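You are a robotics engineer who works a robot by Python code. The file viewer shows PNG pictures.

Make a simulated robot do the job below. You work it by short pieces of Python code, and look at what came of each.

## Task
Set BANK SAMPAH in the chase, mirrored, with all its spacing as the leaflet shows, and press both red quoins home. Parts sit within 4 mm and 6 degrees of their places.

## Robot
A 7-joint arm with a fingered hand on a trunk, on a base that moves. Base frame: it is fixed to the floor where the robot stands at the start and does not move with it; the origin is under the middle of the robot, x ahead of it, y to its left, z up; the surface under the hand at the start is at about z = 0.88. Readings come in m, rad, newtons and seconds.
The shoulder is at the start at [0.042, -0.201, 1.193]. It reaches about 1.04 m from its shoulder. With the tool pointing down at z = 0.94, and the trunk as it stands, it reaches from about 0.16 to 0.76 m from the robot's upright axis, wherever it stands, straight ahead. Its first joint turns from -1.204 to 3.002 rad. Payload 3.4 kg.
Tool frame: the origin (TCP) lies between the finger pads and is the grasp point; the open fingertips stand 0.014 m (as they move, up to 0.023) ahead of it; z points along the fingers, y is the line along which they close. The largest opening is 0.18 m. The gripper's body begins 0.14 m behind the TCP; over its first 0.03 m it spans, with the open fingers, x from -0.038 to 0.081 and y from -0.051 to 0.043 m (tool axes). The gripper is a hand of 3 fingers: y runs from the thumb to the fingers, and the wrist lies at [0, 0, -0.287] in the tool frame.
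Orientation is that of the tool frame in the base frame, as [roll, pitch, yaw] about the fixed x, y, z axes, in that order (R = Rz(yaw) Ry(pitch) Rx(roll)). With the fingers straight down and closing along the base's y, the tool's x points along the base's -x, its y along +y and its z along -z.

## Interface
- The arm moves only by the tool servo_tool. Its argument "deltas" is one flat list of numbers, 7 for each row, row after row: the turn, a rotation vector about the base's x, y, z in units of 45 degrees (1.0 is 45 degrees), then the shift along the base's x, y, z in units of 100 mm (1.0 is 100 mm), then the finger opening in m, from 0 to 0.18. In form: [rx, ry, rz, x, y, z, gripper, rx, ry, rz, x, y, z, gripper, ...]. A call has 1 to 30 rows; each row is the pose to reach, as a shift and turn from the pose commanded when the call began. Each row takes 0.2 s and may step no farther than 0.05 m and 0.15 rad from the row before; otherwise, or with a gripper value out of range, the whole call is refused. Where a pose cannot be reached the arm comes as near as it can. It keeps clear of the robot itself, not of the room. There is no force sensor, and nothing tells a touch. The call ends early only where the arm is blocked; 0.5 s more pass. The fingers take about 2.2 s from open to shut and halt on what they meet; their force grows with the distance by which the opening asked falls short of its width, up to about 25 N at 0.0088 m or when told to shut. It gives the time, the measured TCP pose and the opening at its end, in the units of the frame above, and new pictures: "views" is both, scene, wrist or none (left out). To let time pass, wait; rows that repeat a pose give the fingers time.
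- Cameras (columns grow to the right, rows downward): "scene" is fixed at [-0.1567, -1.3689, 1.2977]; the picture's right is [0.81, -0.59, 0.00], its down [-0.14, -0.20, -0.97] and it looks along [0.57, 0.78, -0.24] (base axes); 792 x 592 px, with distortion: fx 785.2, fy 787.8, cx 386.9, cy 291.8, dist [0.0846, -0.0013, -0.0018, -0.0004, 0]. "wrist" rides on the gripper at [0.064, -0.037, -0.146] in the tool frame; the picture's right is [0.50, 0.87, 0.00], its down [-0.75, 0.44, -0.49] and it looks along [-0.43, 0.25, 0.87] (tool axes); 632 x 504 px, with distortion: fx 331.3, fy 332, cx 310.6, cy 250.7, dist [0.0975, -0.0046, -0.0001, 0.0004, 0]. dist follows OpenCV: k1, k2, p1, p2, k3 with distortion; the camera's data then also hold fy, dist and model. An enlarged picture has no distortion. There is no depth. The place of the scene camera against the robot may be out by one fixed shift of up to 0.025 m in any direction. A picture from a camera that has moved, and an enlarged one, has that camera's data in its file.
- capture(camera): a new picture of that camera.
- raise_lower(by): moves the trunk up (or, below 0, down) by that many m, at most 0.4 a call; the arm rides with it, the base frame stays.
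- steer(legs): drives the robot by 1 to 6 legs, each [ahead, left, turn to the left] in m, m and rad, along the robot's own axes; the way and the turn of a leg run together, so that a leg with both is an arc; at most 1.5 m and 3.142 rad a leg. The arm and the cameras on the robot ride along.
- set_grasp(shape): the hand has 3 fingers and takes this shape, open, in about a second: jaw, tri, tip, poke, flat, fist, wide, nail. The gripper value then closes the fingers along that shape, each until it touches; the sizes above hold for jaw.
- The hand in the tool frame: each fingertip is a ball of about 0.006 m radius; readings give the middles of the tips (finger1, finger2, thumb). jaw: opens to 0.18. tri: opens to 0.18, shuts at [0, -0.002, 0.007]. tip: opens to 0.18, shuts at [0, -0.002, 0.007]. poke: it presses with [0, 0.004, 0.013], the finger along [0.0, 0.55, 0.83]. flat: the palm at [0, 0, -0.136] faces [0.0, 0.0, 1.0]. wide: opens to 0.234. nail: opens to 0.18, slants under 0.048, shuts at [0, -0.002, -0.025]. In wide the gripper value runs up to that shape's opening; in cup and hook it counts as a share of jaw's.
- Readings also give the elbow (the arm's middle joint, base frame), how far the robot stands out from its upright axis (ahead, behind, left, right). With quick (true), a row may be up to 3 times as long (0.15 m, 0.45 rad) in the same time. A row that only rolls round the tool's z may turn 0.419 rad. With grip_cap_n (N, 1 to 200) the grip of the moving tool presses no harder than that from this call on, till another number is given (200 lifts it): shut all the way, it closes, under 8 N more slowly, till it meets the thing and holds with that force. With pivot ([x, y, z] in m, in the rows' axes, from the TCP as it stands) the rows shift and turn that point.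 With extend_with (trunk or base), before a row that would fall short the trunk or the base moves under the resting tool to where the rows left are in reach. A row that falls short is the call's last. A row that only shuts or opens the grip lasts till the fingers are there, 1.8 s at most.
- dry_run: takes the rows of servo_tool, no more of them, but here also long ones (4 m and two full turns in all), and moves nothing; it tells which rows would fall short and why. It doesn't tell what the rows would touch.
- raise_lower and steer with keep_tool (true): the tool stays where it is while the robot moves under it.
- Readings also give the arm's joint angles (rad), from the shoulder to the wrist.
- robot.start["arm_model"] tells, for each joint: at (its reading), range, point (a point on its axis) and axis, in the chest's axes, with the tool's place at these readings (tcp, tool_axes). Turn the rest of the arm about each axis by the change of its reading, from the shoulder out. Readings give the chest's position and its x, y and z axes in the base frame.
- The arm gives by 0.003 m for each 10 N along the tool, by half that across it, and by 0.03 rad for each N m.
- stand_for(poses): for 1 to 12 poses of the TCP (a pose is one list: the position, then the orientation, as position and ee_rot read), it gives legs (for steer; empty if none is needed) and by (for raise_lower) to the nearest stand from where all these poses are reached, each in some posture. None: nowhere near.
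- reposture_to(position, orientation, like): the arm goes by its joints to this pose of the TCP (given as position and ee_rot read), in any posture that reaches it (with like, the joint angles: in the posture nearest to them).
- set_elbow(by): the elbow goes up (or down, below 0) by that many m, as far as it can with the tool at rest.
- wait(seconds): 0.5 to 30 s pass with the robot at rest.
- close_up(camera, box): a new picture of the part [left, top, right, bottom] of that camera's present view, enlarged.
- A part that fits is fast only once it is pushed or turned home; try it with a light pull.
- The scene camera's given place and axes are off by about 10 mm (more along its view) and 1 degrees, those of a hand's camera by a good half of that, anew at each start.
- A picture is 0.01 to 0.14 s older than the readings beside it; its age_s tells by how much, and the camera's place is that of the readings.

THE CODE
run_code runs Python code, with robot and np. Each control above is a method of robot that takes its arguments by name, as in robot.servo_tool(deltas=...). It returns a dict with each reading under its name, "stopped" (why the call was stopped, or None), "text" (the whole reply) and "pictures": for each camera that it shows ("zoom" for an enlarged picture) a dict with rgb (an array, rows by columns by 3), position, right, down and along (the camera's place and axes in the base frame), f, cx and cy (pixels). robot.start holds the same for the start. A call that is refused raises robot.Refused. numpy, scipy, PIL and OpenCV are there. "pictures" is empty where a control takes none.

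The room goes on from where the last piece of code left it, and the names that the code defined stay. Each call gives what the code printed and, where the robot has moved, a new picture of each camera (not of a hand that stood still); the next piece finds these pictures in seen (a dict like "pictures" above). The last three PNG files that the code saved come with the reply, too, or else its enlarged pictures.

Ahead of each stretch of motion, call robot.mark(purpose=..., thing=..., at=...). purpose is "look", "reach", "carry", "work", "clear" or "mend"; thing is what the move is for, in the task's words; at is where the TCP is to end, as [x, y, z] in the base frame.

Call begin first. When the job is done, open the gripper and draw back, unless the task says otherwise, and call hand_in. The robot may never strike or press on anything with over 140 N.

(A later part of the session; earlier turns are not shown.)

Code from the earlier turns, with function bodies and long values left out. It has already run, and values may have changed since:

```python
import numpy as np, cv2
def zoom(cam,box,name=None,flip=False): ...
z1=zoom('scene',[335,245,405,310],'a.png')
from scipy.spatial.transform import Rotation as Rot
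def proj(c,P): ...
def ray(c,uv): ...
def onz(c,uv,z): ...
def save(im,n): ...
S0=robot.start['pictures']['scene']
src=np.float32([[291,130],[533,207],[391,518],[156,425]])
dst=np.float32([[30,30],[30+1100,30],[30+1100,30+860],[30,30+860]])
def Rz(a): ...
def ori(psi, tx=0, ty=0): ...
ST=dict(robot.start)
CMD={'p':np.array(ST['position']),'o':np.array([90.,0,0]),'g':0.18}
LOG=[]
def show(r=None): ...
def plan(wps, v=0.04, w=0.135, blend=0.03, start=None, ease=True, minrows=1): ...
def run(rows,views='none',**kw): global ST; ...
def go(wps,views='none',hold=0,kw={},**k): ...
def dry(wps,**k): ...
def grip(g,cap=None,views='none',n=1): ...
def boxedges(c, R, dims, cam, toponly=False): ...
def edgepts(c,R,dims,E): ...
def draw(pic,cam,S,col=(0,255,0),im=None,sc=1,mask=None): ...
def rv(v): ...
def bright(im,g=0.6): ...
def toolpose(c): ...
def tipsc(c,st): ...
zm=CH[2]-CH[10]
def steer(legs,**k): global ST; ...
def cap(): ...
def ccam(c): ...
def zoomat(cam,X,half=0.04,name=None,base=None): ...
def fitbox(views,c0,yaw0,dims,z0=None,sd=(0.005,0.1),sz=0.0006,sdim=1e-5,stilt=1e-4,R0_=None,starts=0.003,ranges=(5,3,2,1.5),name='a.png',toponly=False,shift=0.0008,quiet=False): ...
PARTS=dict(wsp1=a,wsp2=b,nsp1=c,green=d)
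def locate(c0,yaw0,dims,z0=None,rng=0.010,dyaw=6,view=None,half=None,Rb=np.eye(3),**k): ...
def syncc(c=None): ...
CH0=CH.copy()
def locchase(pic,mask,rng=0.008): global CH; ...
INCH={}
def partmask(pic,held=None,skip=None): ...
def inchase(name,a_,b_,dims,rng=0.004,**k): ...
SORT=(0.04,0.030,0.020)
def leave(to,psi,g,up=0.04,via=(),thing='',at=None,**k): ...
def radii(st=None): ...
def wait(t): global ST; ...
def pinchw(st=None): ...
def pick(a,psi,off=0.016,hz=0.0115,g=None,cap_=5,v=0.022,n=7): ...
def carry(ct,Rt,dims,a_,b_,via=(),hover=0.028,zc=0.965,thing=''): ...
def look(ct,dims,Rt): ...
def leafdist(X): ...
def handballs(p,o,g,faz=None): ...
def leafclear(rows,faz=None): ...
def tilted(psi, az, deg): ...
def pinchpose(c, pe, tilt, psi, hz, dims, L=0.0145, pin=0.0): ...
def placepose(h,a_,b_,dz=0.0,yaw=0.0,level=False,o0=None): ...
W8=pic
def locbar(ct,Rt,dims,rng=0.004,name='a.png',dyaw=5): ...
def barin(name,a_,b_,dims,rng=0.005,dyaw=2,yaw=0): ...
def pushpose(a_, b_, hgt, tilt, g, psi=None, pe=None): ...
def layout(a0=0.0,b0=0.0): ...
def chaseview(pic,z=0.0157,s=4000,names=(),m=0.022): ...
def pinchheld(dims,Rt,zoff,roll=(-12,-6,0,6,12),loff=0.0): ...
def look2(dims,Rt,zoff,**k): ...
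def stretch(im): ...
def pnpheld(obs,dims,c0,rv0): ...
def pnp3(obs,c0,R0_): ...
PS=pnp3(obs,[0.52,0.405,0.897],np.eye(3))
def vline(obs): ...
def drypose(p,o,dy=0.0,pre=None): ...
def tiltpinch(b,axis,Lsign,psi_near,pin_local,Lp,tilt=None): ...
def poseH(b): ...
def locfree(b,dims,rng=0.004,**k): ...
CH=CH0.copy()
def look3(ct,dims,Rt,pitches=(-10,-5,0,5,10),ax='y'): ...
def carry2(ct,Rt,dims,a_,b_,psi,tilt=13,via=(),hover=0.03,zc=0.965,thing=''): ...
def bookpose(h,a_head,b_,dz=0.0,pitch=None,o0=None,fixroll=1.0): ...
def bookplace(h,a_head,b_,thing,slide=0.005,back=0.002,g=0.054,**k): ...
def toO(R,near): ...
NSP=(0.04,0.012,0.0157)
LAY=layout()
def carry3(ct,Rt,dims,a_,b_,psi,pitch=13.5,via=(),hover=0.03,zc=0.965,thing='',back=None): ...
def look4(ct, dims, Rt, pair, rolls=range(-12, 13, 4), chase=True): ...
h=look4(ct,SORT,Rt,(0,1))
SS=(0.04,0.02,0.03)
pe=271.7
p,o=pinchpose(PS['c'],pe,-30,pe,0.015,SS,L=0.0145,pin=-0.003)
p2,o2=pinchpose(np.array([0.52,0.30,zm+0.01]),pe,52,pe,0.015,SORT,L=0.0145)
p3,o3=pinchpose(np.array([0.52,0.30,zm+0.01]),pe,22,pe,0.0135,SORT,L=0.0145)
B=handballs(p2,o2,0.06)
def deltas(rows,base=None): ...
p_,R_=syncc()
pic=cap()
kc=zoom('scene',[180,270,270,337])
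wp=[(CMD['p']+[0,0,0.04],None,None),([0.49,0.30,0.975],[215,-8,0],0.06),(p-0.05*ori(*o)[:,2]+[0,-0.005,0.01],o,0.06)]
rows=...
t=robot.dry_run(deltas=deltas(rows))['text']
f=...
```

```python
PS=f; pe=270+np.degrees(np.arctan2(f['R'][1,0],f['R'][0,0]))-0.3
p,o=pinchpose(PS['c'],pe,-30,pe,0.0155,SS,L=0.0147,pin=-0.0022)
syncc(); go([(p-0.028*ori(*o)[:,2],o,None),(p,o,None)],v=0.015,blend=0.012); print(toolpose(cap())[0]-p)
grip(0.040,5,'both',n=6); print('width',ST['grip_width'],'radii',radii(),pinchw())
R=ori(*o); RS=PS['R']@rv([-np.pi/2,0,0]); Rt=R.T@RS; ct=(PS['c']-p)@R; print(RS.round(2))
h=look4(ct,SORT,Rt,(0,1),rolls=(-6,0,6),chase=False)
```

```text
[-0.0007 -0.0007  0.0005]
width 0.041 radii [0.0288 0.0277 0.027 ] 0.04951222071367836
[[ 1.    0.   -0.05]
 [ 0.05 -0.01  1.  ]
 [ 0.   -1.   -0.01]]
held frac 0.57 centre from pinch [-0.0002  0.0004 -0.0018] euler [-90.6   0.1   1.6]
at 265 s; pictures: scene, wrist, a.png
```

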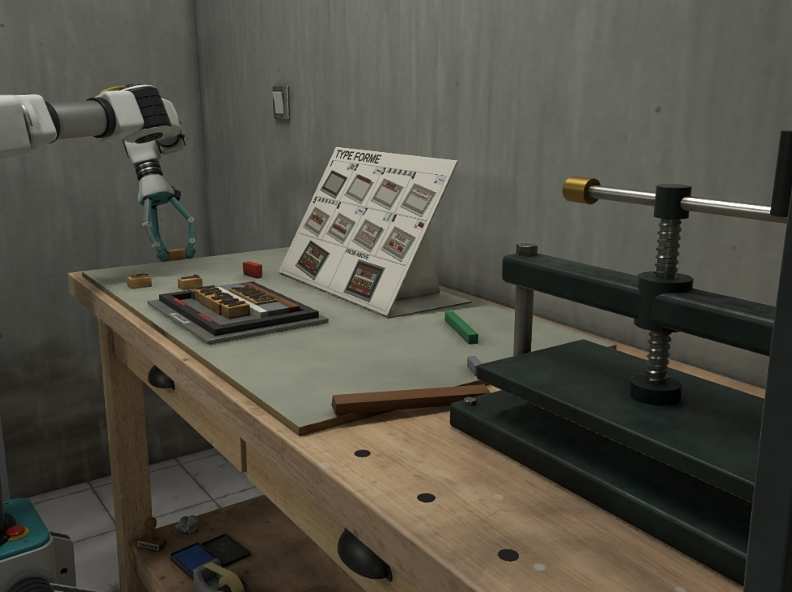

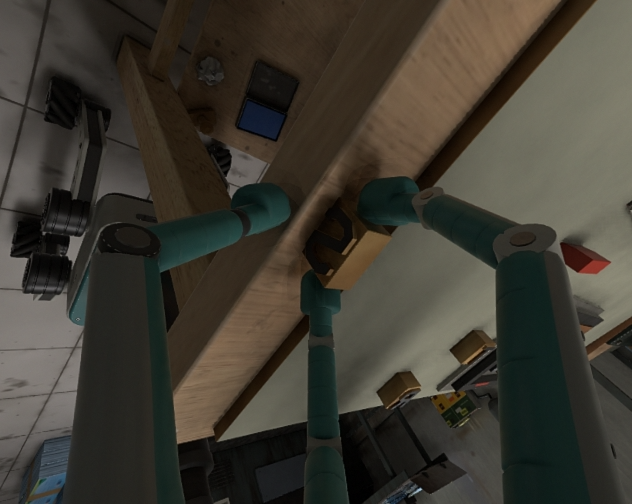

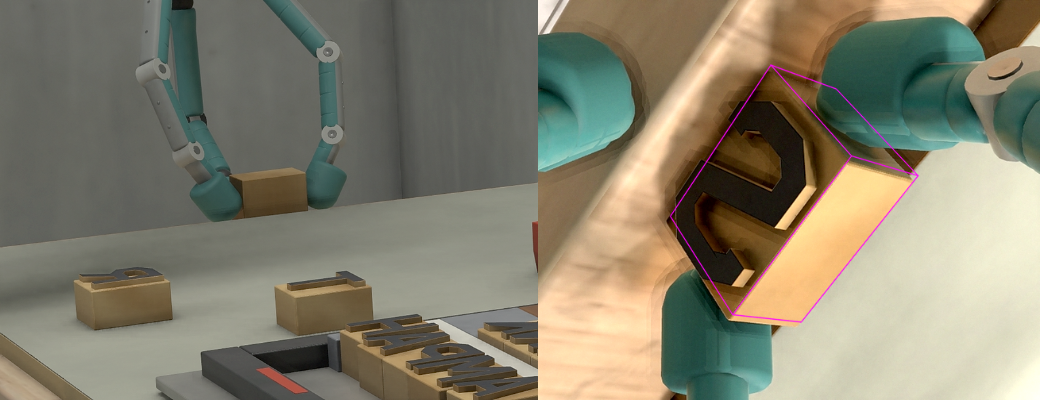

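```python
def blockpose(c,tilt,pe_=None):
    o=tilted(pe if pe_ is None else pe_,pe if pe_ is None else pe_,tilt); return (np.array(c)-ori(*o)@h['ct'],o,None)
c0=h['c'].copy(); cS=np.array([0.52,0.315,zm+0.0118])
wp=[blockpose(c0+[0,0,0.05],-30),blockpose([0.52,0.365,0.95],8),blockpose([0.52,0.32,0.938],50),blockpose(cS+[0,0,0.010],54),blockpose(cS,54)]
robot.mark(purpose='carry',thing='sort S, to stand it face up',at=[float(x) for x in wp[-1][0]])
syncc(); s=CMD['p'].copy()
first=plan([(s+[0,0,0.012],None,None)],v=0.006,ease=False); st=dict(p=first[-1,:3],o=first[-1,3:6],g=first[-1,6])
r1=plan(wp[:4],v=0.025,w=0.11,blend=[0.015,0.02,0.008],start=st); st=dict(p=r1[-1,:3],o=r1[-1,3:6],g=r1[-1,6])
run(np.r_[first,r1,plan(wp[4:],v=0.005,start=st)],'both'); show(); print(pinchw())
h=look4(h['ct'],SORT,h['Rt'],(0,1),rolls=(-6,0,6),chase=False); print(h['c'])
```

```text
t 271.4 p [0.5205 0.3206 0.9217] psi 272.9 z [-0.035  0.807 -0.589] g 0.0404 stop None
  tips [[0.0228, 0.013, 0.0068], [-0.0236, 0.0143, 0.0074], [-0.0003, -0.027, 0.0066]] 
  q [1.162, 0.883, -1.325, 1.682, -1.042, 0.939, -1.164] elbow [0.2823, -0.1665, 1.0875] base [0.0008, 0.3098, 0.001] chest [0.0217, 0.3047, 1.2033]
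0.047419194425886234
held frac 0.62 centre from pinch [ 0.0001  0.0005 -0.0014] euler [-5.1 -0.4  2.5]
[0.5203 0.3161 0.9049]
at 271 s; pictures: scene, wrist, a.png
```

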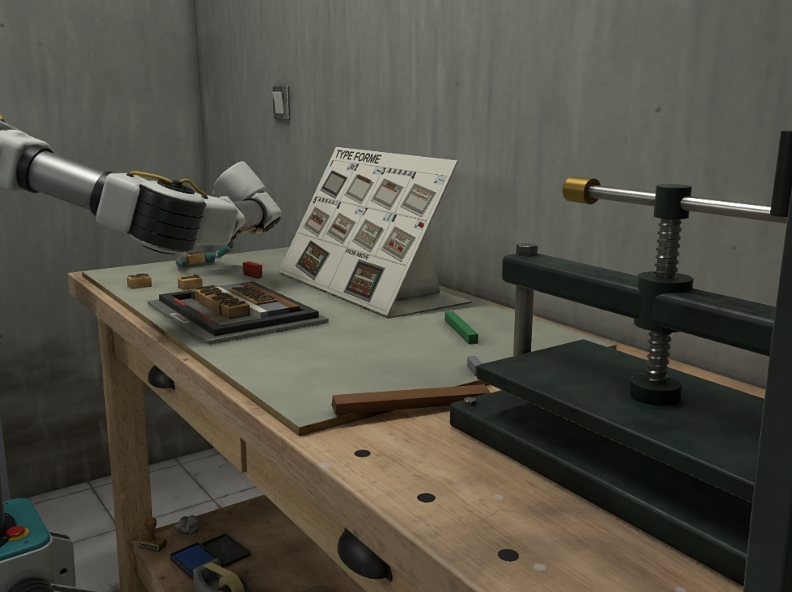

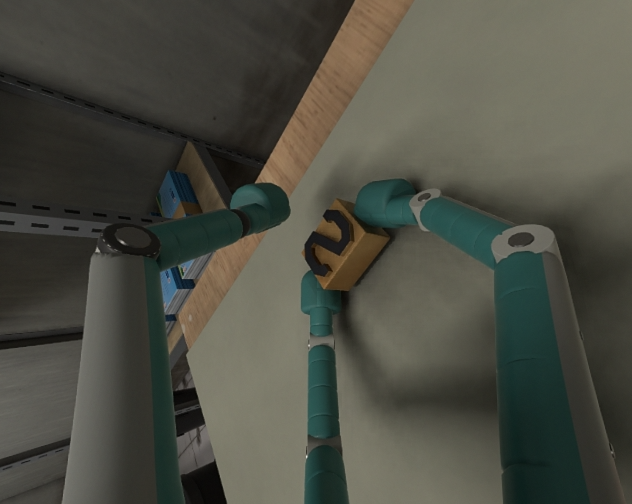

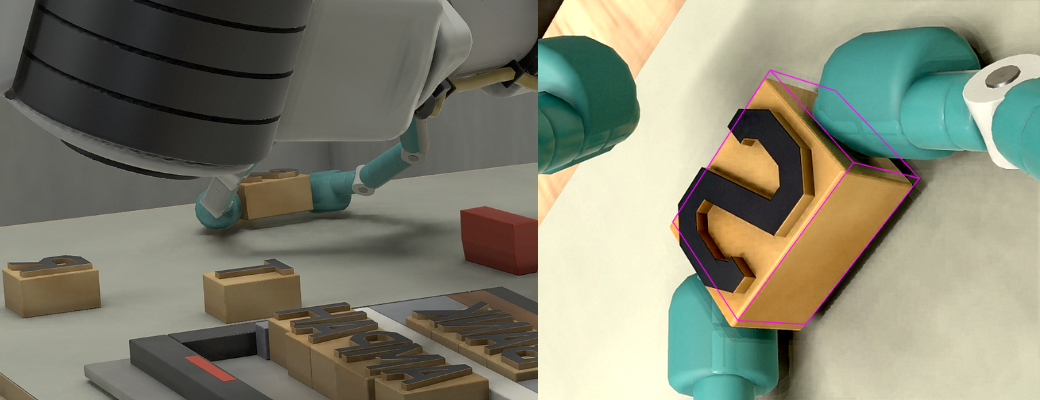

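```python
robot.mark(purpose='clear',thing='sort S',at=[float(x) for x in CMD['p']])
grip(0.062); print(radii())
cS=np.r_[h['c'][:2]+[0,-0.0005],zm+0.0097]
pq=[pinchpose(cS,pe,t_,pe,hz_,SORT,L=0.0147) for t_,hz_ in ((44,0.0145),(33,0.0145),(23,0.0142))]
robot.mark(purpose='reach',thing='sort S',at=[float(x) for x in pq[-1][0]])
syncc(); go([(a_,b_,None) for a_,b_ in pq],views='both',w=0.11,blend=0.003); show()
a=locate(cS[:2],np.radians(pe-270),SORT,rng=0.005)
print((tipsc(cap(),ST)-a['c'])@a['R'])
k=zoomat('wrist',a['c'],0.035); save(np.concatenate([cv2.resize(bright(k['rgb'],0.7),(502,400)),cv2.resize(fitbox.im,(400,400))],1),'a.png')
```

```text
[0.0329 0.0312 0.0367]
t 274.6 p [0.52   0.3275 0.9206] psi 272.7 z [-0.017  0.395 -0.918] g 0.0609 stop None
  tips [[0.0326, 0.0194, 0.0072], [-0.0319, 0.0183, 0.0082], [0.0005, -0.0367, 0.0075]] 
  q [1.567, 0.661, -1.55, 1.681, -1.393, 1.225, -0.642] elbow [0.3636, -0.1014, 1.1819] base [0.0008, 0.3098, 0.001] chest [0.0242, 0.3065, 1.2016]
coarse 0.82 [-0.001  -0.0042  0.    ] fit c [0.5201 0.3111 0.9034] yaw 1.8 tilt [-0. -0.] dims [0.04 0.03 0.02] frac 0.73 moved [ 0.0007 -0.0003 -0.0006] shifts []
[[ 0.0327  0.0004  0.0027]
 [-0.0318  0.0008  0.0021]
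 [-0.0003  0.0516  0.0245]]
at 275 s; pictures: scene, wrist, a.png
```

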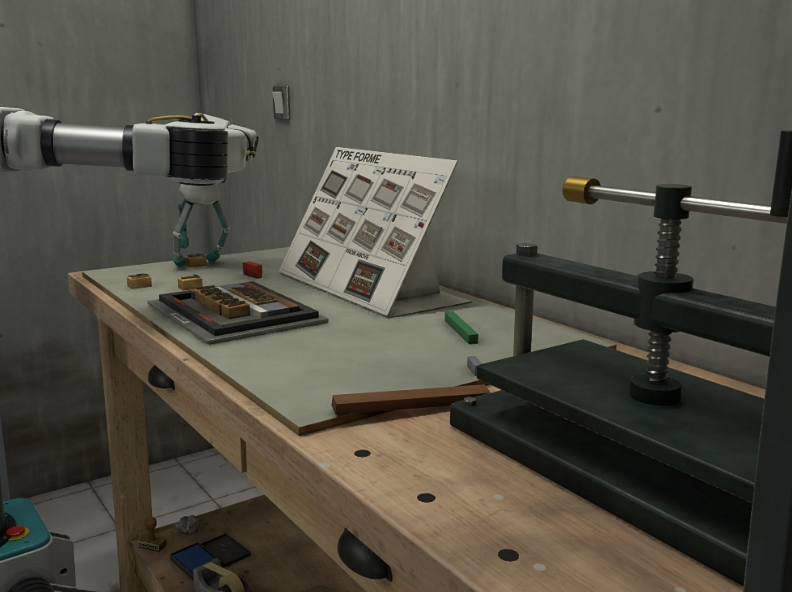

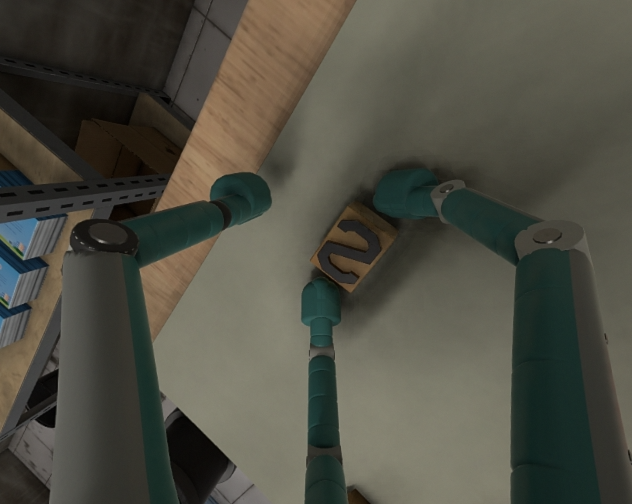

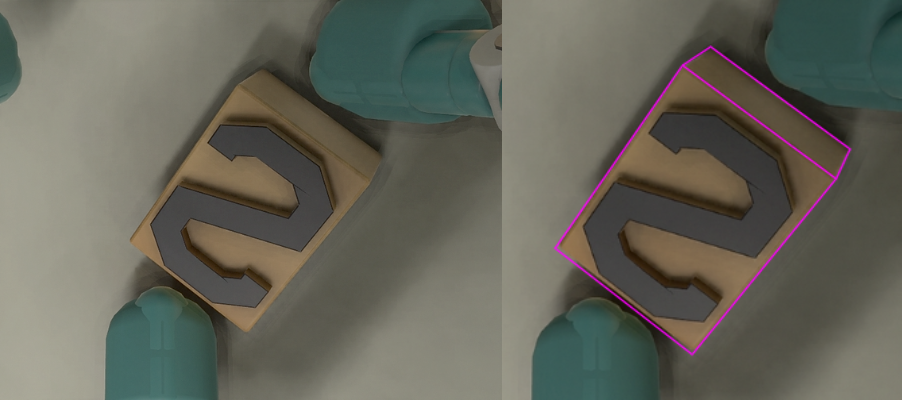

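```python
def face(pic,b,hgt=0.0130,s=7000,m=0.003):
    d=b['dims']; Hh=int((d[0]+2*m)*s); Ww=int((d[1]+2*m)*s)
    A,B=np.meshgrid(d[0]/2+m-np.arange(Hh)/s,d[1]/2+m-np.arange(Ww)/s,indexing='ij'); X=np.stack([A,B,np.full_like(A,hgt)],-1)@b['R'].T+b['c']
    uv=proj(ccam(pic),X).astype(np.float32); return cv2.remap(pic['rgb'],uv[...,0],uv[...,1],cv2.INTER_CUBIC)
fS=stretch(face(k,a))
# H and N from earlier hand pictures over the chase
picH=[l for l in LOG if 'wrist' in l.get('pictures',{}) and abs(l['time_s']-192.5)<0.3][0]['pictures']['wrist']
picN=[l for l in LOG if 'wrist' in l.get('pictures',{}) and abs(l['time_s']-101.9)<0.3][0]['pictures']['wrist']
def C0(a_,b_,z): return Rz(CH0[3])@np.array([a_,b_,z])+CH0[:3]
bH=locate(C0(-0.0944,-0.0585,0.01),CH0[3],SORT,view=(picH,None),rng=0.004,name=None); bN=locate(C0(-0.056,-0.0925,0.01),CH0[3],SORT,view=(picN,None),rng=0.004,name=None)
fH=stretch(face(picH,bH)); fN=stretch(face(picN,bN))
save(np.concatenate([fS,fS[::-1,::-1],fH,fH[::-1,::-1]],1),'a.png')
zl=zoom('scene',[343,262,387,298]); 
Hm=cv2.getPerspectiveTransform(np.float32(proj(zl,z1['position']+ray(z1,src))),dst)
im=cv2.warpPerspective(zl['rgb'],np.diag([1.3,1.3,1])@Hm,(1500,1200),flags=cv2.INTER_CUBIC)[280:800,200:1250]
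save(stretch(im),'b.png'); save(np.concatenate([fN,fN[::-1,::-1]],1),'c.png')
```

```text
coarse 0.96 [0. 0. 0.] fit c [ 0.405  -0.0501  0.9105] yaw -2.0 tilt [-0. -0.] dims [0.04 0.03 0.02] frac 0.81 moved [-0.0002  0.0002 -0.0001] shifts []
coarse 1.00 [ 0.     -0.0008  0.    ] fit c [ 0.4424 -0.0863  0.9108] yaw -1.5 tilt [-0.  0.] dims [0.04 0.03 0.02] frac 0.89 moved [-0.      0.      0.0002] shifts []
at 275 s; pictures: a.png, b.png, c.png
```

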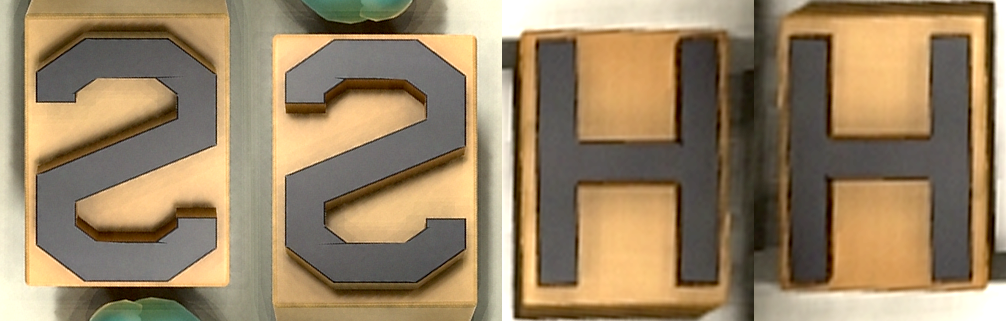

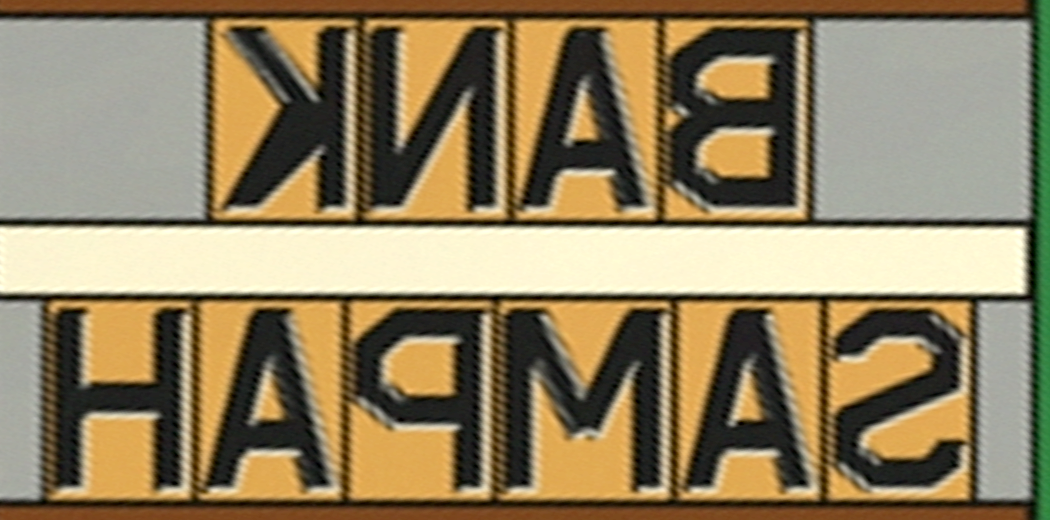

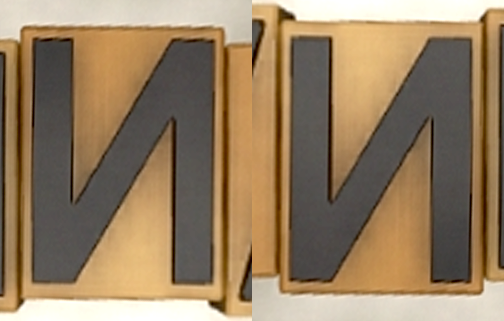

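```python
pe=270+np.degrees(a['yaw']); p,o=pinchpose(a['c'],pe,23,pe,0.0138,SORT,L=0.0147)
syncc(); go([(p,o,None)],v=0.008)
grip(0.040,5,'none',n=6); print('width',ST['grip_width'],'radii',radii(),pinchw()); assert pinchw()<0.0508
R=ori(*o); Rt=R.T@a['R']; ct=(a['c']-p)@R
R2=Rot.from_euler('xyz',[0,-np.radians(13.5),CH0[3]]).as_matrix()@Rt.T; o=toO(R2,268); p=C0(-0.098,-0.190,0.014)-R2@ct; print(p,o)
robot.mark(purpose='carry',thing='sort S',at=[float(x) for x in p])
syncc(); s=CMD['p'].copy(); DY=-0.46
first=plan([(s+[0,0,0.012],None,None)],v=0.006,ease=False); st=dict(p=first[-1,:3],o=first[-1,3:6],g=first[-1,6])
rows=np.r_[first,plan([([s[0],s[1],0.966],None,None),([p[0]+0.003,p[1]-DY,0.966],o,None)],blend=0.02,start=st)]
t=robot.dry_run(deltas=deltas(rows))['text']; print(t); assert t.startswith('every')
run(rows); print(pinchw(),ST['joint angles'],ST['elbow']); assert pinchw()>0.044
steer([[0,DY,0]]); show()
h=look4(ct,SORT,Rt,(0,1))
```

```text
width 0.0403 radii [0.0275 0.0279 0.0252] 0.04820259329123278
[ 0.3938 -0.1707  0.9304] [268.0854  23.      13.5   ]
every row is in reach
fingertips at the last pose, as now bent (base frame): [[0.423, 0.28, 0.96], [0.375, 0.283, 0.948], [0.397, 0.318, 0.97]]
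0.04830258792238776 [1.689, 0.901, -1.52, 2.3, -1.656, 1.187, -0.148] [0.3018, -0.1707, 1.2172]
t 283.6 p [ 0.3962 -0.1688  0.9669] psi 273.4 z [ 0.23   0.387 -0.893] g 0.04 stop None
  tips [[0.0246, 0.0132, 0.0066], [-0.0237, 0.0127, 0.0064], [0.0, -0.0252, 0.0072]] 
  q [1.689, 0.897, -1.52, 2.304, -1.663, 1.19, -0.141] elbow [0.3018, -0.6284, 1.215] base [0.0023, -0.1467, 0.002] chest [0.021, -0.1527, 1.2026]
held frac 0.90 centre from pinch [-0.0007  0.0001 -0.006 ] euler [ -1.6 -13.2  -2.7]
chase off [ 0.0011 -0.0028 -0.0011] yaw 0.07 frac 0.67 sd [0.0004 0.0003 0.0002]
at 284 s; pictures: scene, wrist, a.png
```

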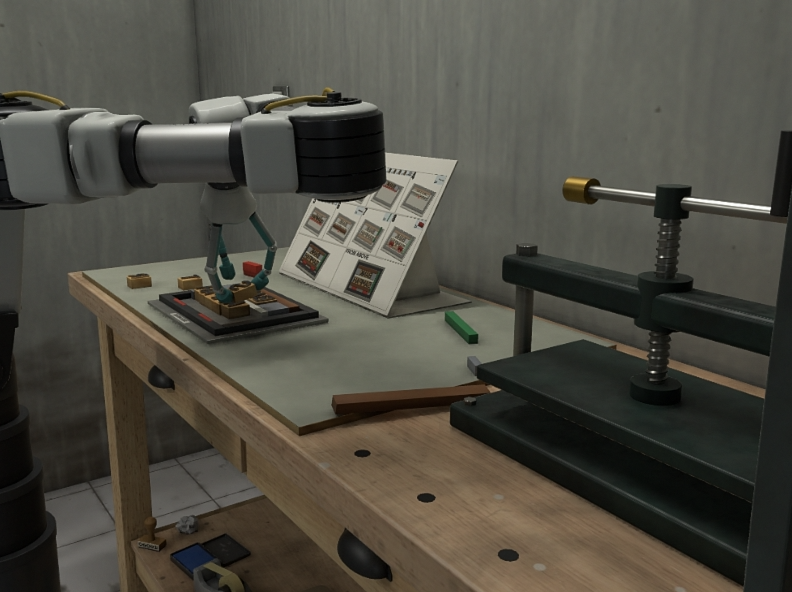

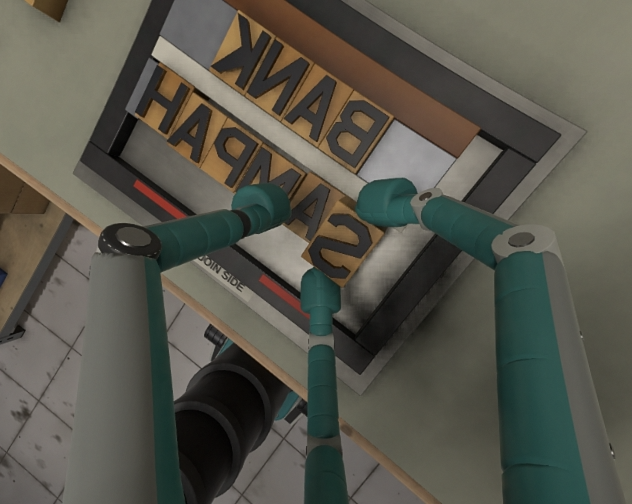

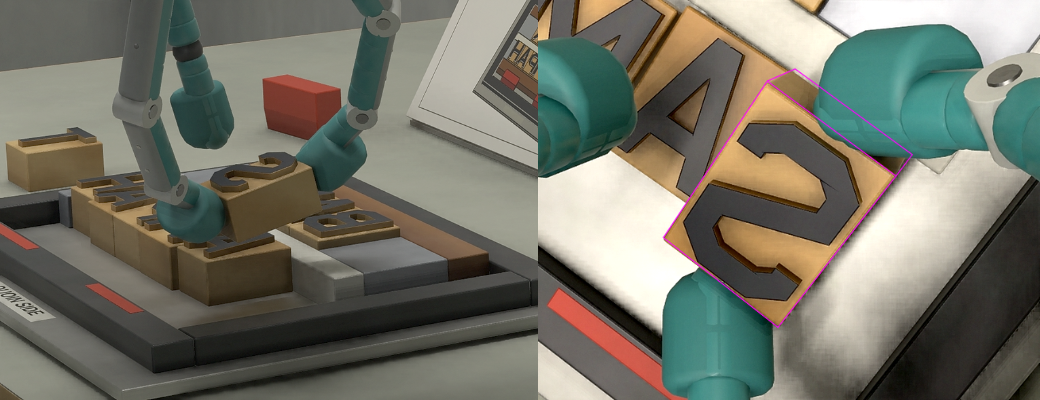

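```python
inchase('A3',-0.0951,-0.1552,SORT,name=None) if False else None
bookplace(h,-0.0742,-0.1828,'sort S',slide=0.008,pitch=12,fixroll=1,g=0.060)
inchase('S',-0.096,-0.1838,SORT)
save(chaseview(cap(),0.02,names=list(LAY)[:15])[:620],'a.png')
```

```text
tips in chase at place [[-0.0737, -0.1829, 0.0249], [-0.1209, -0.1829, 0.015], [-0.1013, -0.148, 0.0348]]
at [-0.0017  0.0006  0.0015]
0.0565 [0.0299 0.0333 0.0364]
chase off [-0.0011 -0.0014  0.0004] yaw 0.17 frac 0.69 sd [0.0003 0.0002 0.0002]
S a -100.0 b -187.7 yaw 1.5  | head -80.0 left -172.7 right -202.7 frac 0.59
at 287 s; pictures: scene, wrist, a.png
```

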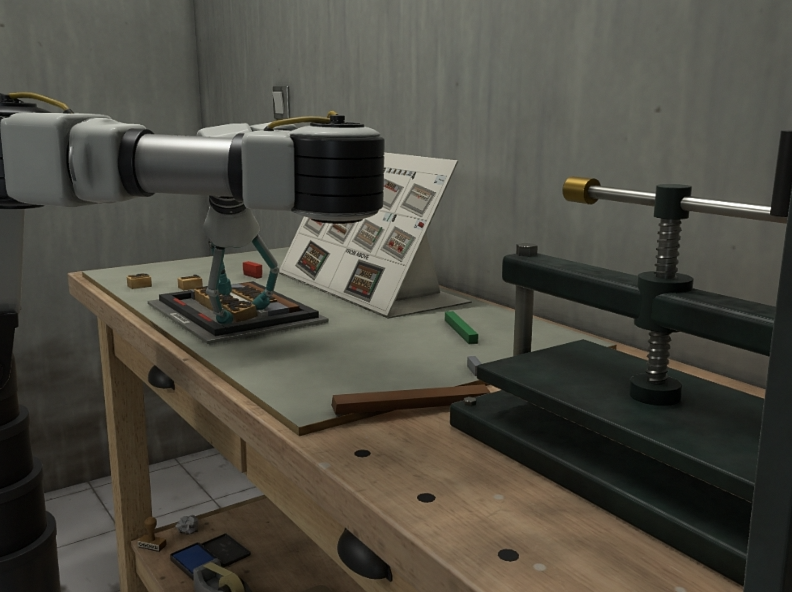

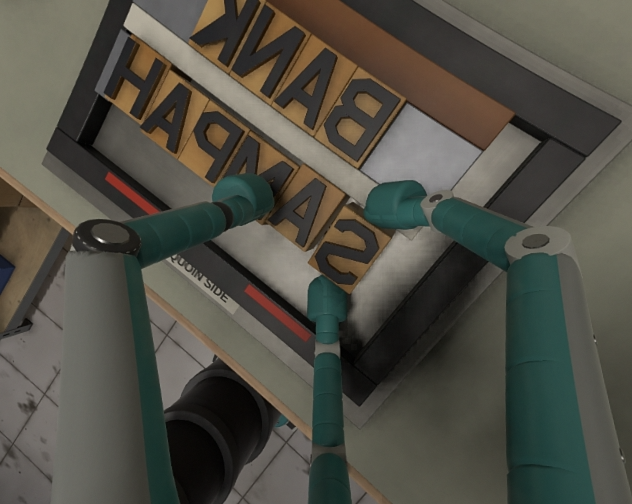

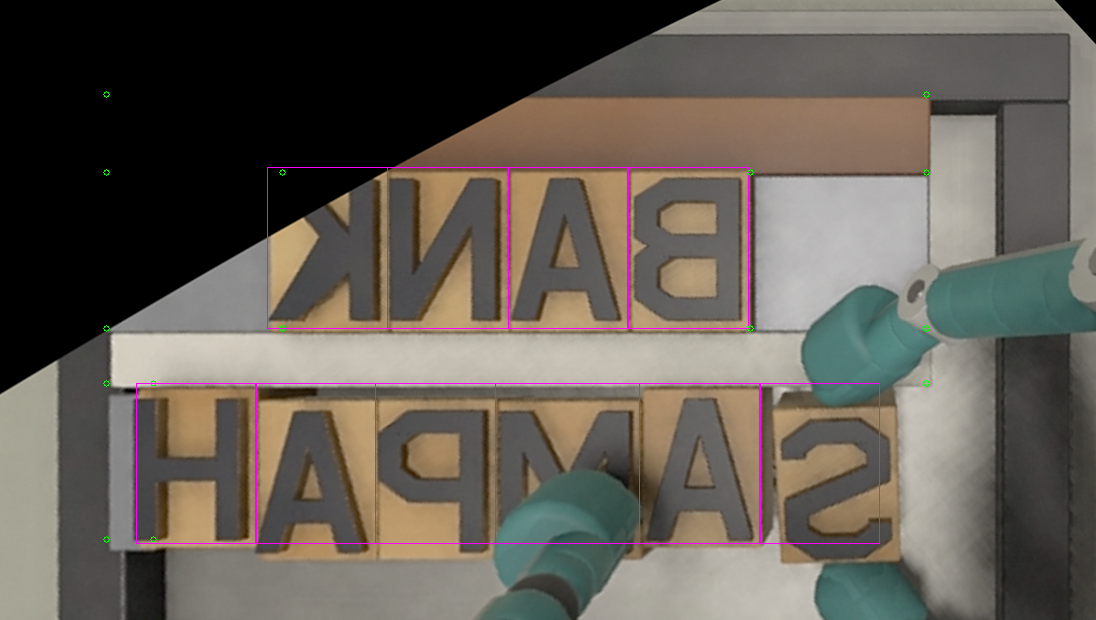

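```python
wait(0.6); print(radii(),ST['position'])
pic=cap(); locchase(pic,partmask(pic)); inchase('S',-0.098,-0.186,SORT,rng=0.005)
kc=zoom('scene',[185,275,275,342]); save(np.concatenate([cv2.resize(bright(kc['rgb'],0.7),(538,400)),cv2.resize(fitbox.im,(400,400))],1),'a.png')
```

```text
[0.0365 0.0355 0.0364] [0.3946, -0.1667, 0.931]
chase off [-0.0015 -0.0025 -0.0002] yaw -0.01 frac 0.71 sd [0.0003 0.0002 0.0001]
S a -98.4 b -187.3 yaw 1.3  | head -78.4 left -172.3 right -202.3 frac 0.65
at 288 s; pictures: scene, wrist, a.png
```

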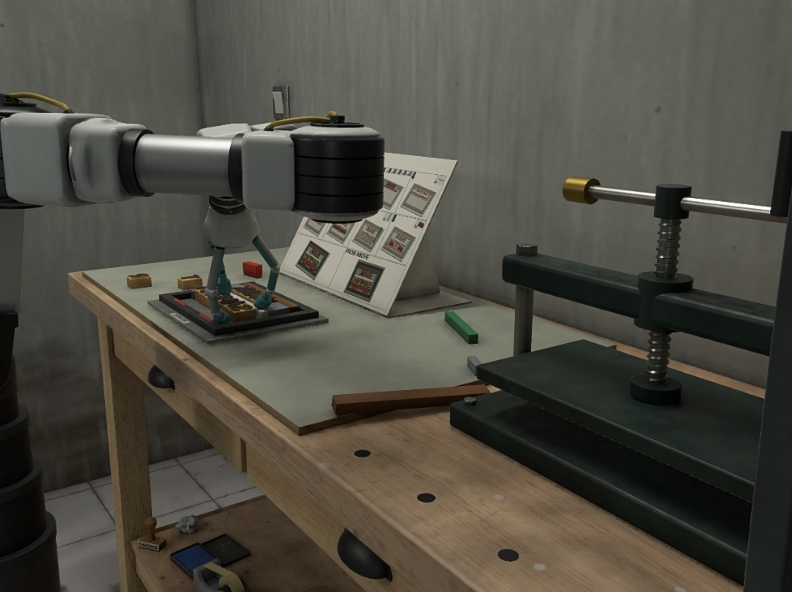

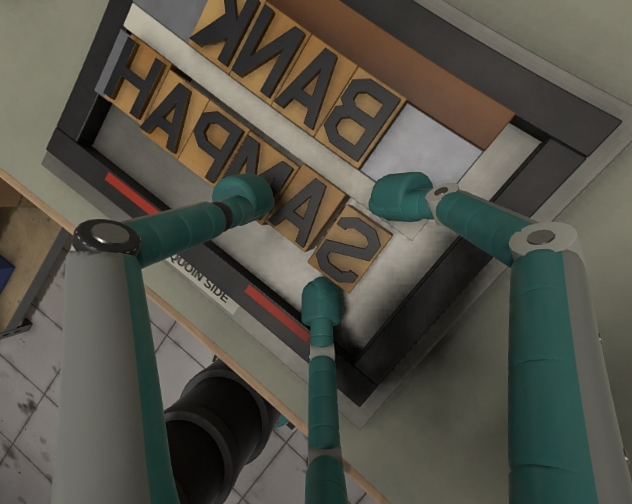

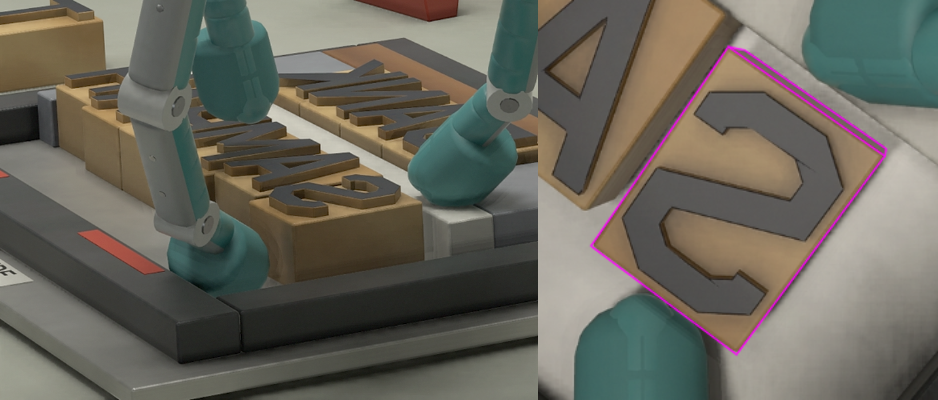

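```python
print(onz(ccam(W8),[(462,196)],0.91),onz(ccam(W8),[(586,232)],0.96))
PRESS=[dict(c=np.array([0.545,-0.89,0.896]),h=np.array([0.118,0.205,0.016])),dict(c=np.array([0.545,-0.89,0.955]),h=np.array([0.098,0.175,0.014])),
       dict(c=np.array([0.54,-0.70,1.0]),h=np.array([0.016,0.016,0.115])),dict(c=np.array([0.54,-0.89,1.065]),h=np.array([0.03,0.222,0.022])),dict(c=np.array([0.535,-0.89,1.168]),h=np.array([0.02,0.145,0.02]))]
im=S0['rgb'].copy()
for b_ in PRESS: im=draw(S0,ccam(S0),edgepts(b_['c'],Rz(CH0[3]),2*b_['h'],boxedges(b_['c'],Rz(CH0[3]),2*b_['h'],S0['position'])),im=im)
save(im[130:520,400:],'b.png')
def pressclear(rows,faz=None):
    best=(9,)
    for r_ in rows:
        B=handballs(r_[:3],r_[3:6],r_[6],faz); X=np.array([b[0] for b in B]); rad=np.array([b[1] for b in B])
        for i,b_ in enumerate(PRESS):
            d=np.linalg.norm(np.maximum(np.abs((X-b_['c'])@Rz(CH0[3]))-b_['h'],0),axis=1)-rad; j=d.argmin()
            if d[j]<best[0]: best=(round(d[j],4),B[j][2],i,r_[:4].round(3))
    print('press clearance',best); return best[0]
a=PARTS['nsp2']; pe=np.degrees(a['yaw'])+90
p,o=pinchpose(a['c'],pe,20,pe+120,0.0108,NSP,L=0.0148); print(p,o)
syncc(); wp=[(CMD['p']+[0,0,0.04],None,None),(p+[-0.012,0.008,0.045],o,0.06)]
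cl=pressclear(plan(wp+[(p,o,None)],blend=[0.018,0.001]),25); dry(wp+[(p,o,None)],blend=[0.018,0.001])
if cl>0.025:
    robot.mark(purpose='reach',thing='second narrow grey spacer',at=[float(x) for x in p])
    go(wp,views='both',blend=0.018); show()
    a=PARTS['nsp2']=locate(a['c'][:2],a['yaw'],NSP,rng=0.006)
```

```text
[[ 0.6373 -0.6832  0.91  ]] [[ 0.6186 -0.7229  0.96  ]]
[ 0.5726 -0.5877  0.9165] [276.0605 -10.3141  17.2294]
press clearance (np.float64(0.0568), 'body-0.15', 3, array([  0.573,  -0.588,   0.917, 276.06 ]))
every row is in reach
fingertips at the last pose, as now bent (base frame): [[0.606, -0.601, 0.922], [0.547, -0.608, 0.904], [0.573, -0.551, 0.904]]
t 290.9 p [ 0.562  -0.5785  0.9613] psi 273.2 z [ 0.302 -0.143 -0.942] g 0.0596 stop None
  tips [[0.0316, 0.0183, 0.007], [-0.0306, 0.018, 0.0067], [-0.0006, -0.0364, 0.0073]] 
  q [1.728, 1.314, -1.548, 1.765, -1.798, 1.463, -1.203] elbow [0.167, -0.7128, 1.2142] base [0.0023, -0.1464, 0.004] chest [0.021, -0.1542, 1.2032]
coarse 0.78 [ 0.0004 -0.002   0.    ] fit c [ 0.5624 -0.5854  0.9017] yaw 64.7 tilt [-0. -0.] dims [0.04   0.012  0.0157] frac 0.73 moved [-0.0003 -0.0006 -0.0002] shifts []
at 291 s; pictures: scene, wrist, b.png, a.png
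```

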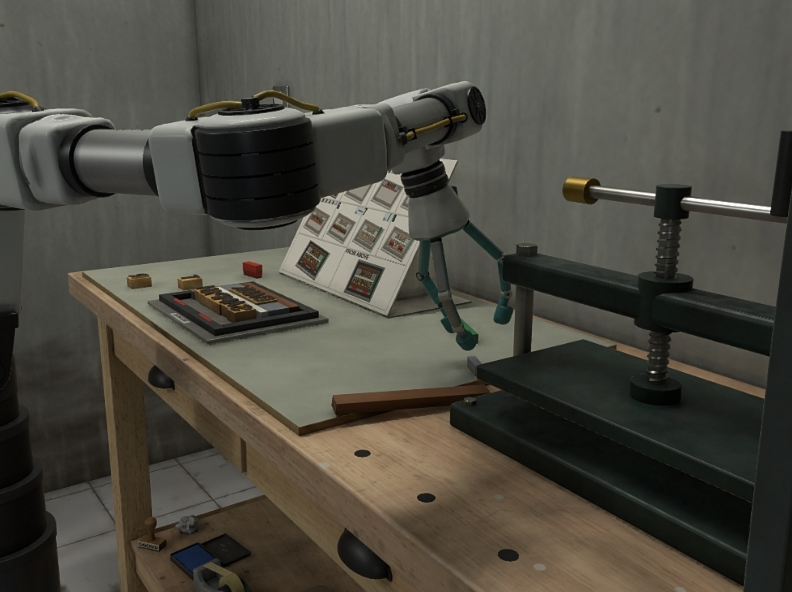

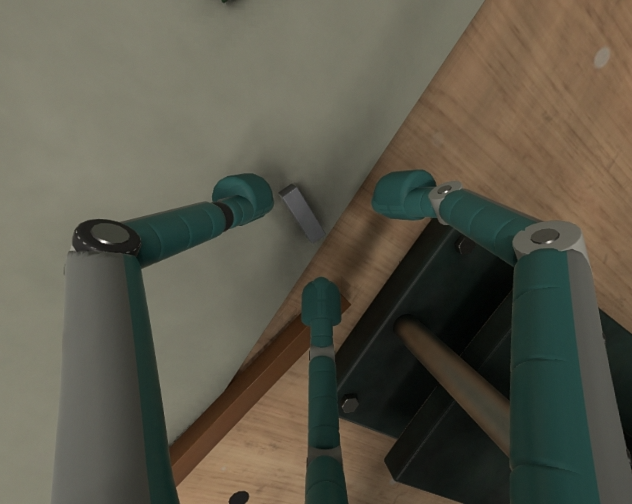

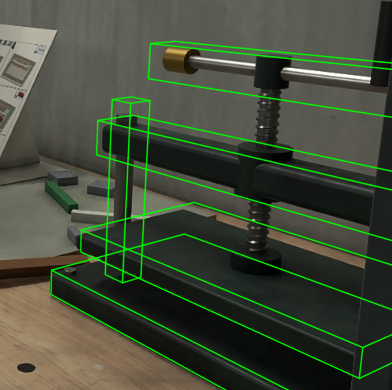

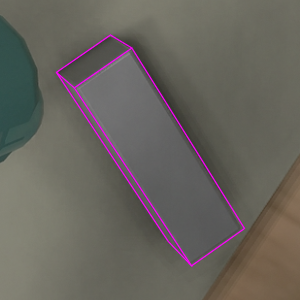

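```python
W11=cap(); W11ST=dict(ST)
pe=np.degrees(a['yaw'])+90; p,o=pinchpose(a['c'],pe,20,pe+120,0.0108,NSP,L=0.0148)
syncc(); go([(p+[-0.004,0.002,0.022],o,None),(p,o,None)],v=0.018,blend=0.01)
grip(0.042,4.5,'both',n=6); print('width',ST['grip_width'],'radii',radii(),pinchw()); assert 0.044<pinchw()<0.0508
W12=cap(); W12ST=dict(ST)
R=ori(*o); Rt=R.T@a['R']; ct=(a['c']-p)@R
carry3(ct,Rt,NSP,-0.098,-0.214,208,pitch=14,thing='second narrow grey spacer',back=[-0.008,0.01])
h=look4(ct,NSP,Rt,(1,2))
```

```text
width 0.0419 radii [0.021  0.0287 0.0266] 0.04861285838129661
t 298.9 width 0.0407 radii [0.0203 0.0292 0.0266] pinch 0.0494 q [1.922, 0.351, -1.794, 2.07, -1.562, 1.716, 1.223]
held frac 0.94 centre from pinch [-0.      0.0001 -0.003 ] euler [ -5.1 -13.8  -0.6]
chase off [-0.0009  0.0002 -0.0002] yaw 0.13 frac 0.60 sd [0.0004 0.0003 0.0002]
at 299 s; pictures: scene, wrist, a.png
```

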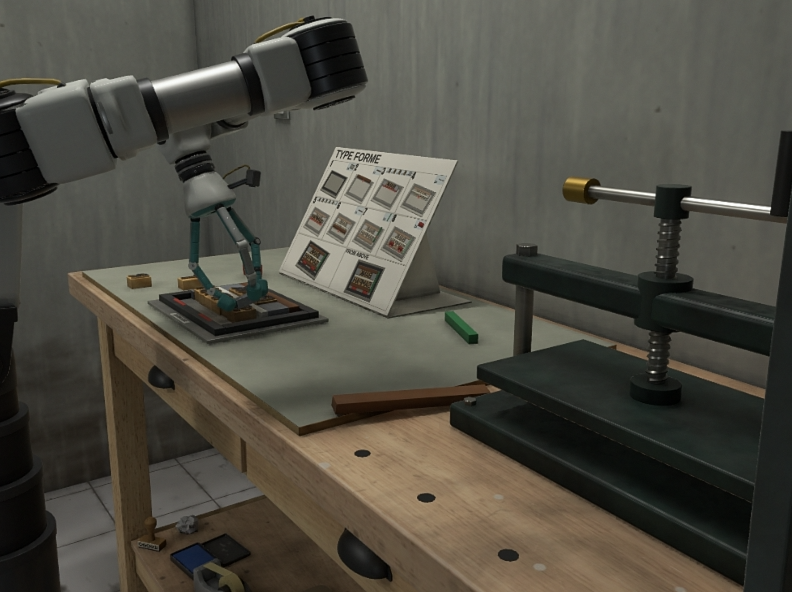

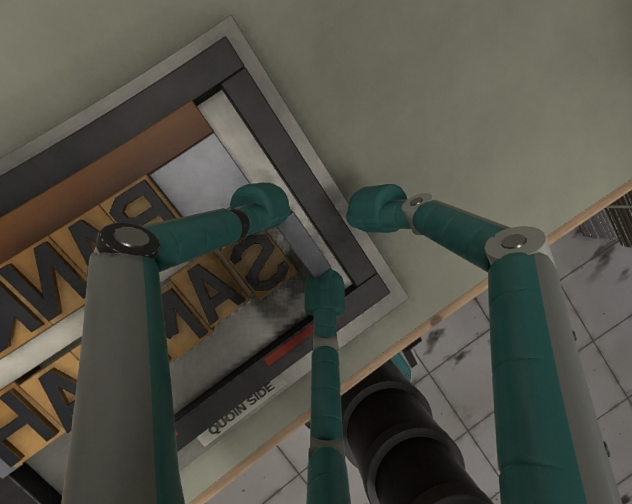

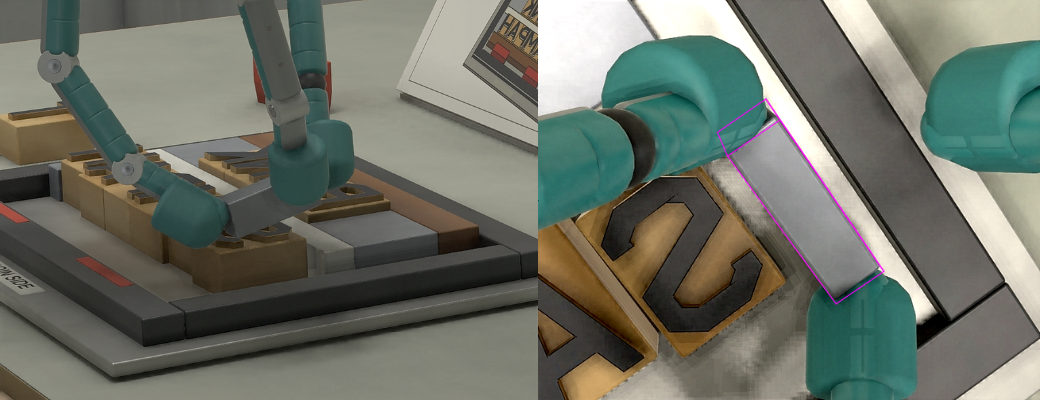

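```python
import inspect
print(h)
show()
```

```text
{'c': array([ 0.3935, -0.2066,  0.9438]), 'R': array([[ 0.971 ,  0.0315, -0.2369],
       [-0.0099,  0.9956,  0.092 ],
       [ 0.2388, -0.0871,  0.9672]]), 'dims': array([0.04  , 0.012 , 0.0157]), 'ct': array([-0.0129, -0.0054,  0.01  ]), 'Rt': array([[ 0.4848, -0.8464,  0.2204],
       [-0.8746, -0.4649,  0.1374],
       [-0.0139, -0.2591, -0.9657]]), 'pin': array([ 0.3928, -0.2065,  0.9467])}
t 298.9 p [ 0.3925 -0.2161  0.9568] psi 206.3 z [ 0.207 -0.347 -0.915] g 0.0407 stop None
  tips [[0.0179, 0.0095, 0.0062], [-0.0239, 0.0168, 0.0078], [-0.0003, -0.0266, 0.0065]] 
  q [1.922, 0.351, -1.794, 2.07, -1.562, 1.716, 1.223] elbow [0.3963, -0.4513, 1.3108] base [0.0023, -0.1465, 0.004] chest [0.0202, -0.1516, 1.2091]
at 299 s; pictures: none, as the robot has not moved
```

```python
print(CH, INCH)
p,o=bookpose(h,-0.0742,-0.2036,pitch=14.5,fixroll=0.7); print(p,o,CMD['o'])
robot.mark(purpose='carry',thing='second narrow grey spacer',at=[float(x) for x in p])
bookplace(h,-0.0742,-0.2036,'second narrow grey spacer',slide=0.010,pitch=14.5,fixroll=0.7,g=0.058)
show()
```

```text
[ 0.5006  0.0053  0.9004 -0.0312  0.1534  0.2302  0.0173  0.0116  0.0122  0.0178  0.0066] {'bar1': (-0.0125, -0.107, 0, (0.02, 0.21, 0.0157)), 'wspL': (-0.04, np.float64(-0.021739401433969067), np.float64(0.0024463771158498397), (0.04, 0.0443, 0.0157)), 'K': (-0.04, np.float64(-0.06065681154452928), np.float64(-0.003933436734343716), (0.04, 0.03, 0.02)), 'N': (-0.04, np.float64(-0.09041548981447144), np.float64(0.0020172132604945707), (0.04, 0.03, 0.02)), 'A1': (-0.04, np.float64(-0.12061113677675707), np.float64(-0.0034058193283883834), (0.04, 0.03, 0.02)), 'B': (-0.04, np.float64(-0.1505978096501085), np.float64(-0.001555459338740118), (0.04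, 0.03, 0.02)), 'wspR': (-0.04, np.float64(-0.18862517981508664), np.float64(0.00019450957180211503), (0.04, 0.045, 0.0157)), 'white': (-0.067, -0.106, 0, (0.014, 0.21, 0.0157)), 'nspL': (-0.096, -0.006, 0, (0.04, 0.0115, 0.0157)), 'H': (np.float64(-0.09444336697114722), np.float64(-0.027606138017502516), np.float64(-0.00414516718239992), (0.04, 0.03, 0.02)), 'A2': (np.float64(-0.09814195556171701), np.float64(-0.05752499894729661), np.float64(0.005684939025249344), (0.04, 0.03, 0.02)), 'P': (np.float64(-0.09716247684307583), np.float64(-0.08756257350951878), np.float64(0.024673116624356953), (0.04, 0.03, 0.02)), 'M': (np.float64(-0.09790112156036694), np.float64(-0.12088901396023599), np.float64(-0.001662412798165154), (0.04, 0.036, 0.02)), 'A3': (np.float64(-0.09513376005185419), np.float64(-0.15515810661923496), np.float64(0.033250909374020664), (0.04, 0.03, 0.02)), 'S': (np.float64(-0.09842564033631059), np.float64(-0.18731166389268677), np.float64(0.023111378064517567), (0.04, 0.03, 0.02))}
tips in chase at place [[-0.0982, -0.235, 0.0262], [-0.1214, -0.2037, 0.0092], [-0.0737, -0.2032, 0.0221]]
[ 0.3955 -0.2054  0.9267] [204.1329   4.517   20.9256] [205.0206   2.7365  24.1019]
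tips in chase at place [[-0.0982, -0.235, 0.0262], [-0.1214, -0.2037, 0.0092], [-0.0737, -0.2032, 0.0221]]
at [ 0.0002 -0.0017  0.0007]
0.0605 [0.0344 0.0357 0.0385]
chase off [-0.0004 -0.0008 -0.0011] yaw 0.01 frac 0.69 sd [0.0004 0.0002 0.0002]
t 302.8 p [ 0.3972 -0.204   0.9271] psi 205.5 z [ 0.22  -0.295 -0.93 ] g 0.0605 stop None
  tips [[0.0297, 0.0173, 0.0072], [-0.031, 0.0178, 0.0072], [0.0002, -0.0385, 0.0069]] 
  q [1.868, 0.353, -1.812, 2.077, -1.639, 1.656, 1.262] elbow [0.4, -0.4516, 1.289] base [0.0023, -0.1463, 0.004] chest [0.0211, -0.1515, 1.2091]
at 303 s; pictures: scene, wrist
```

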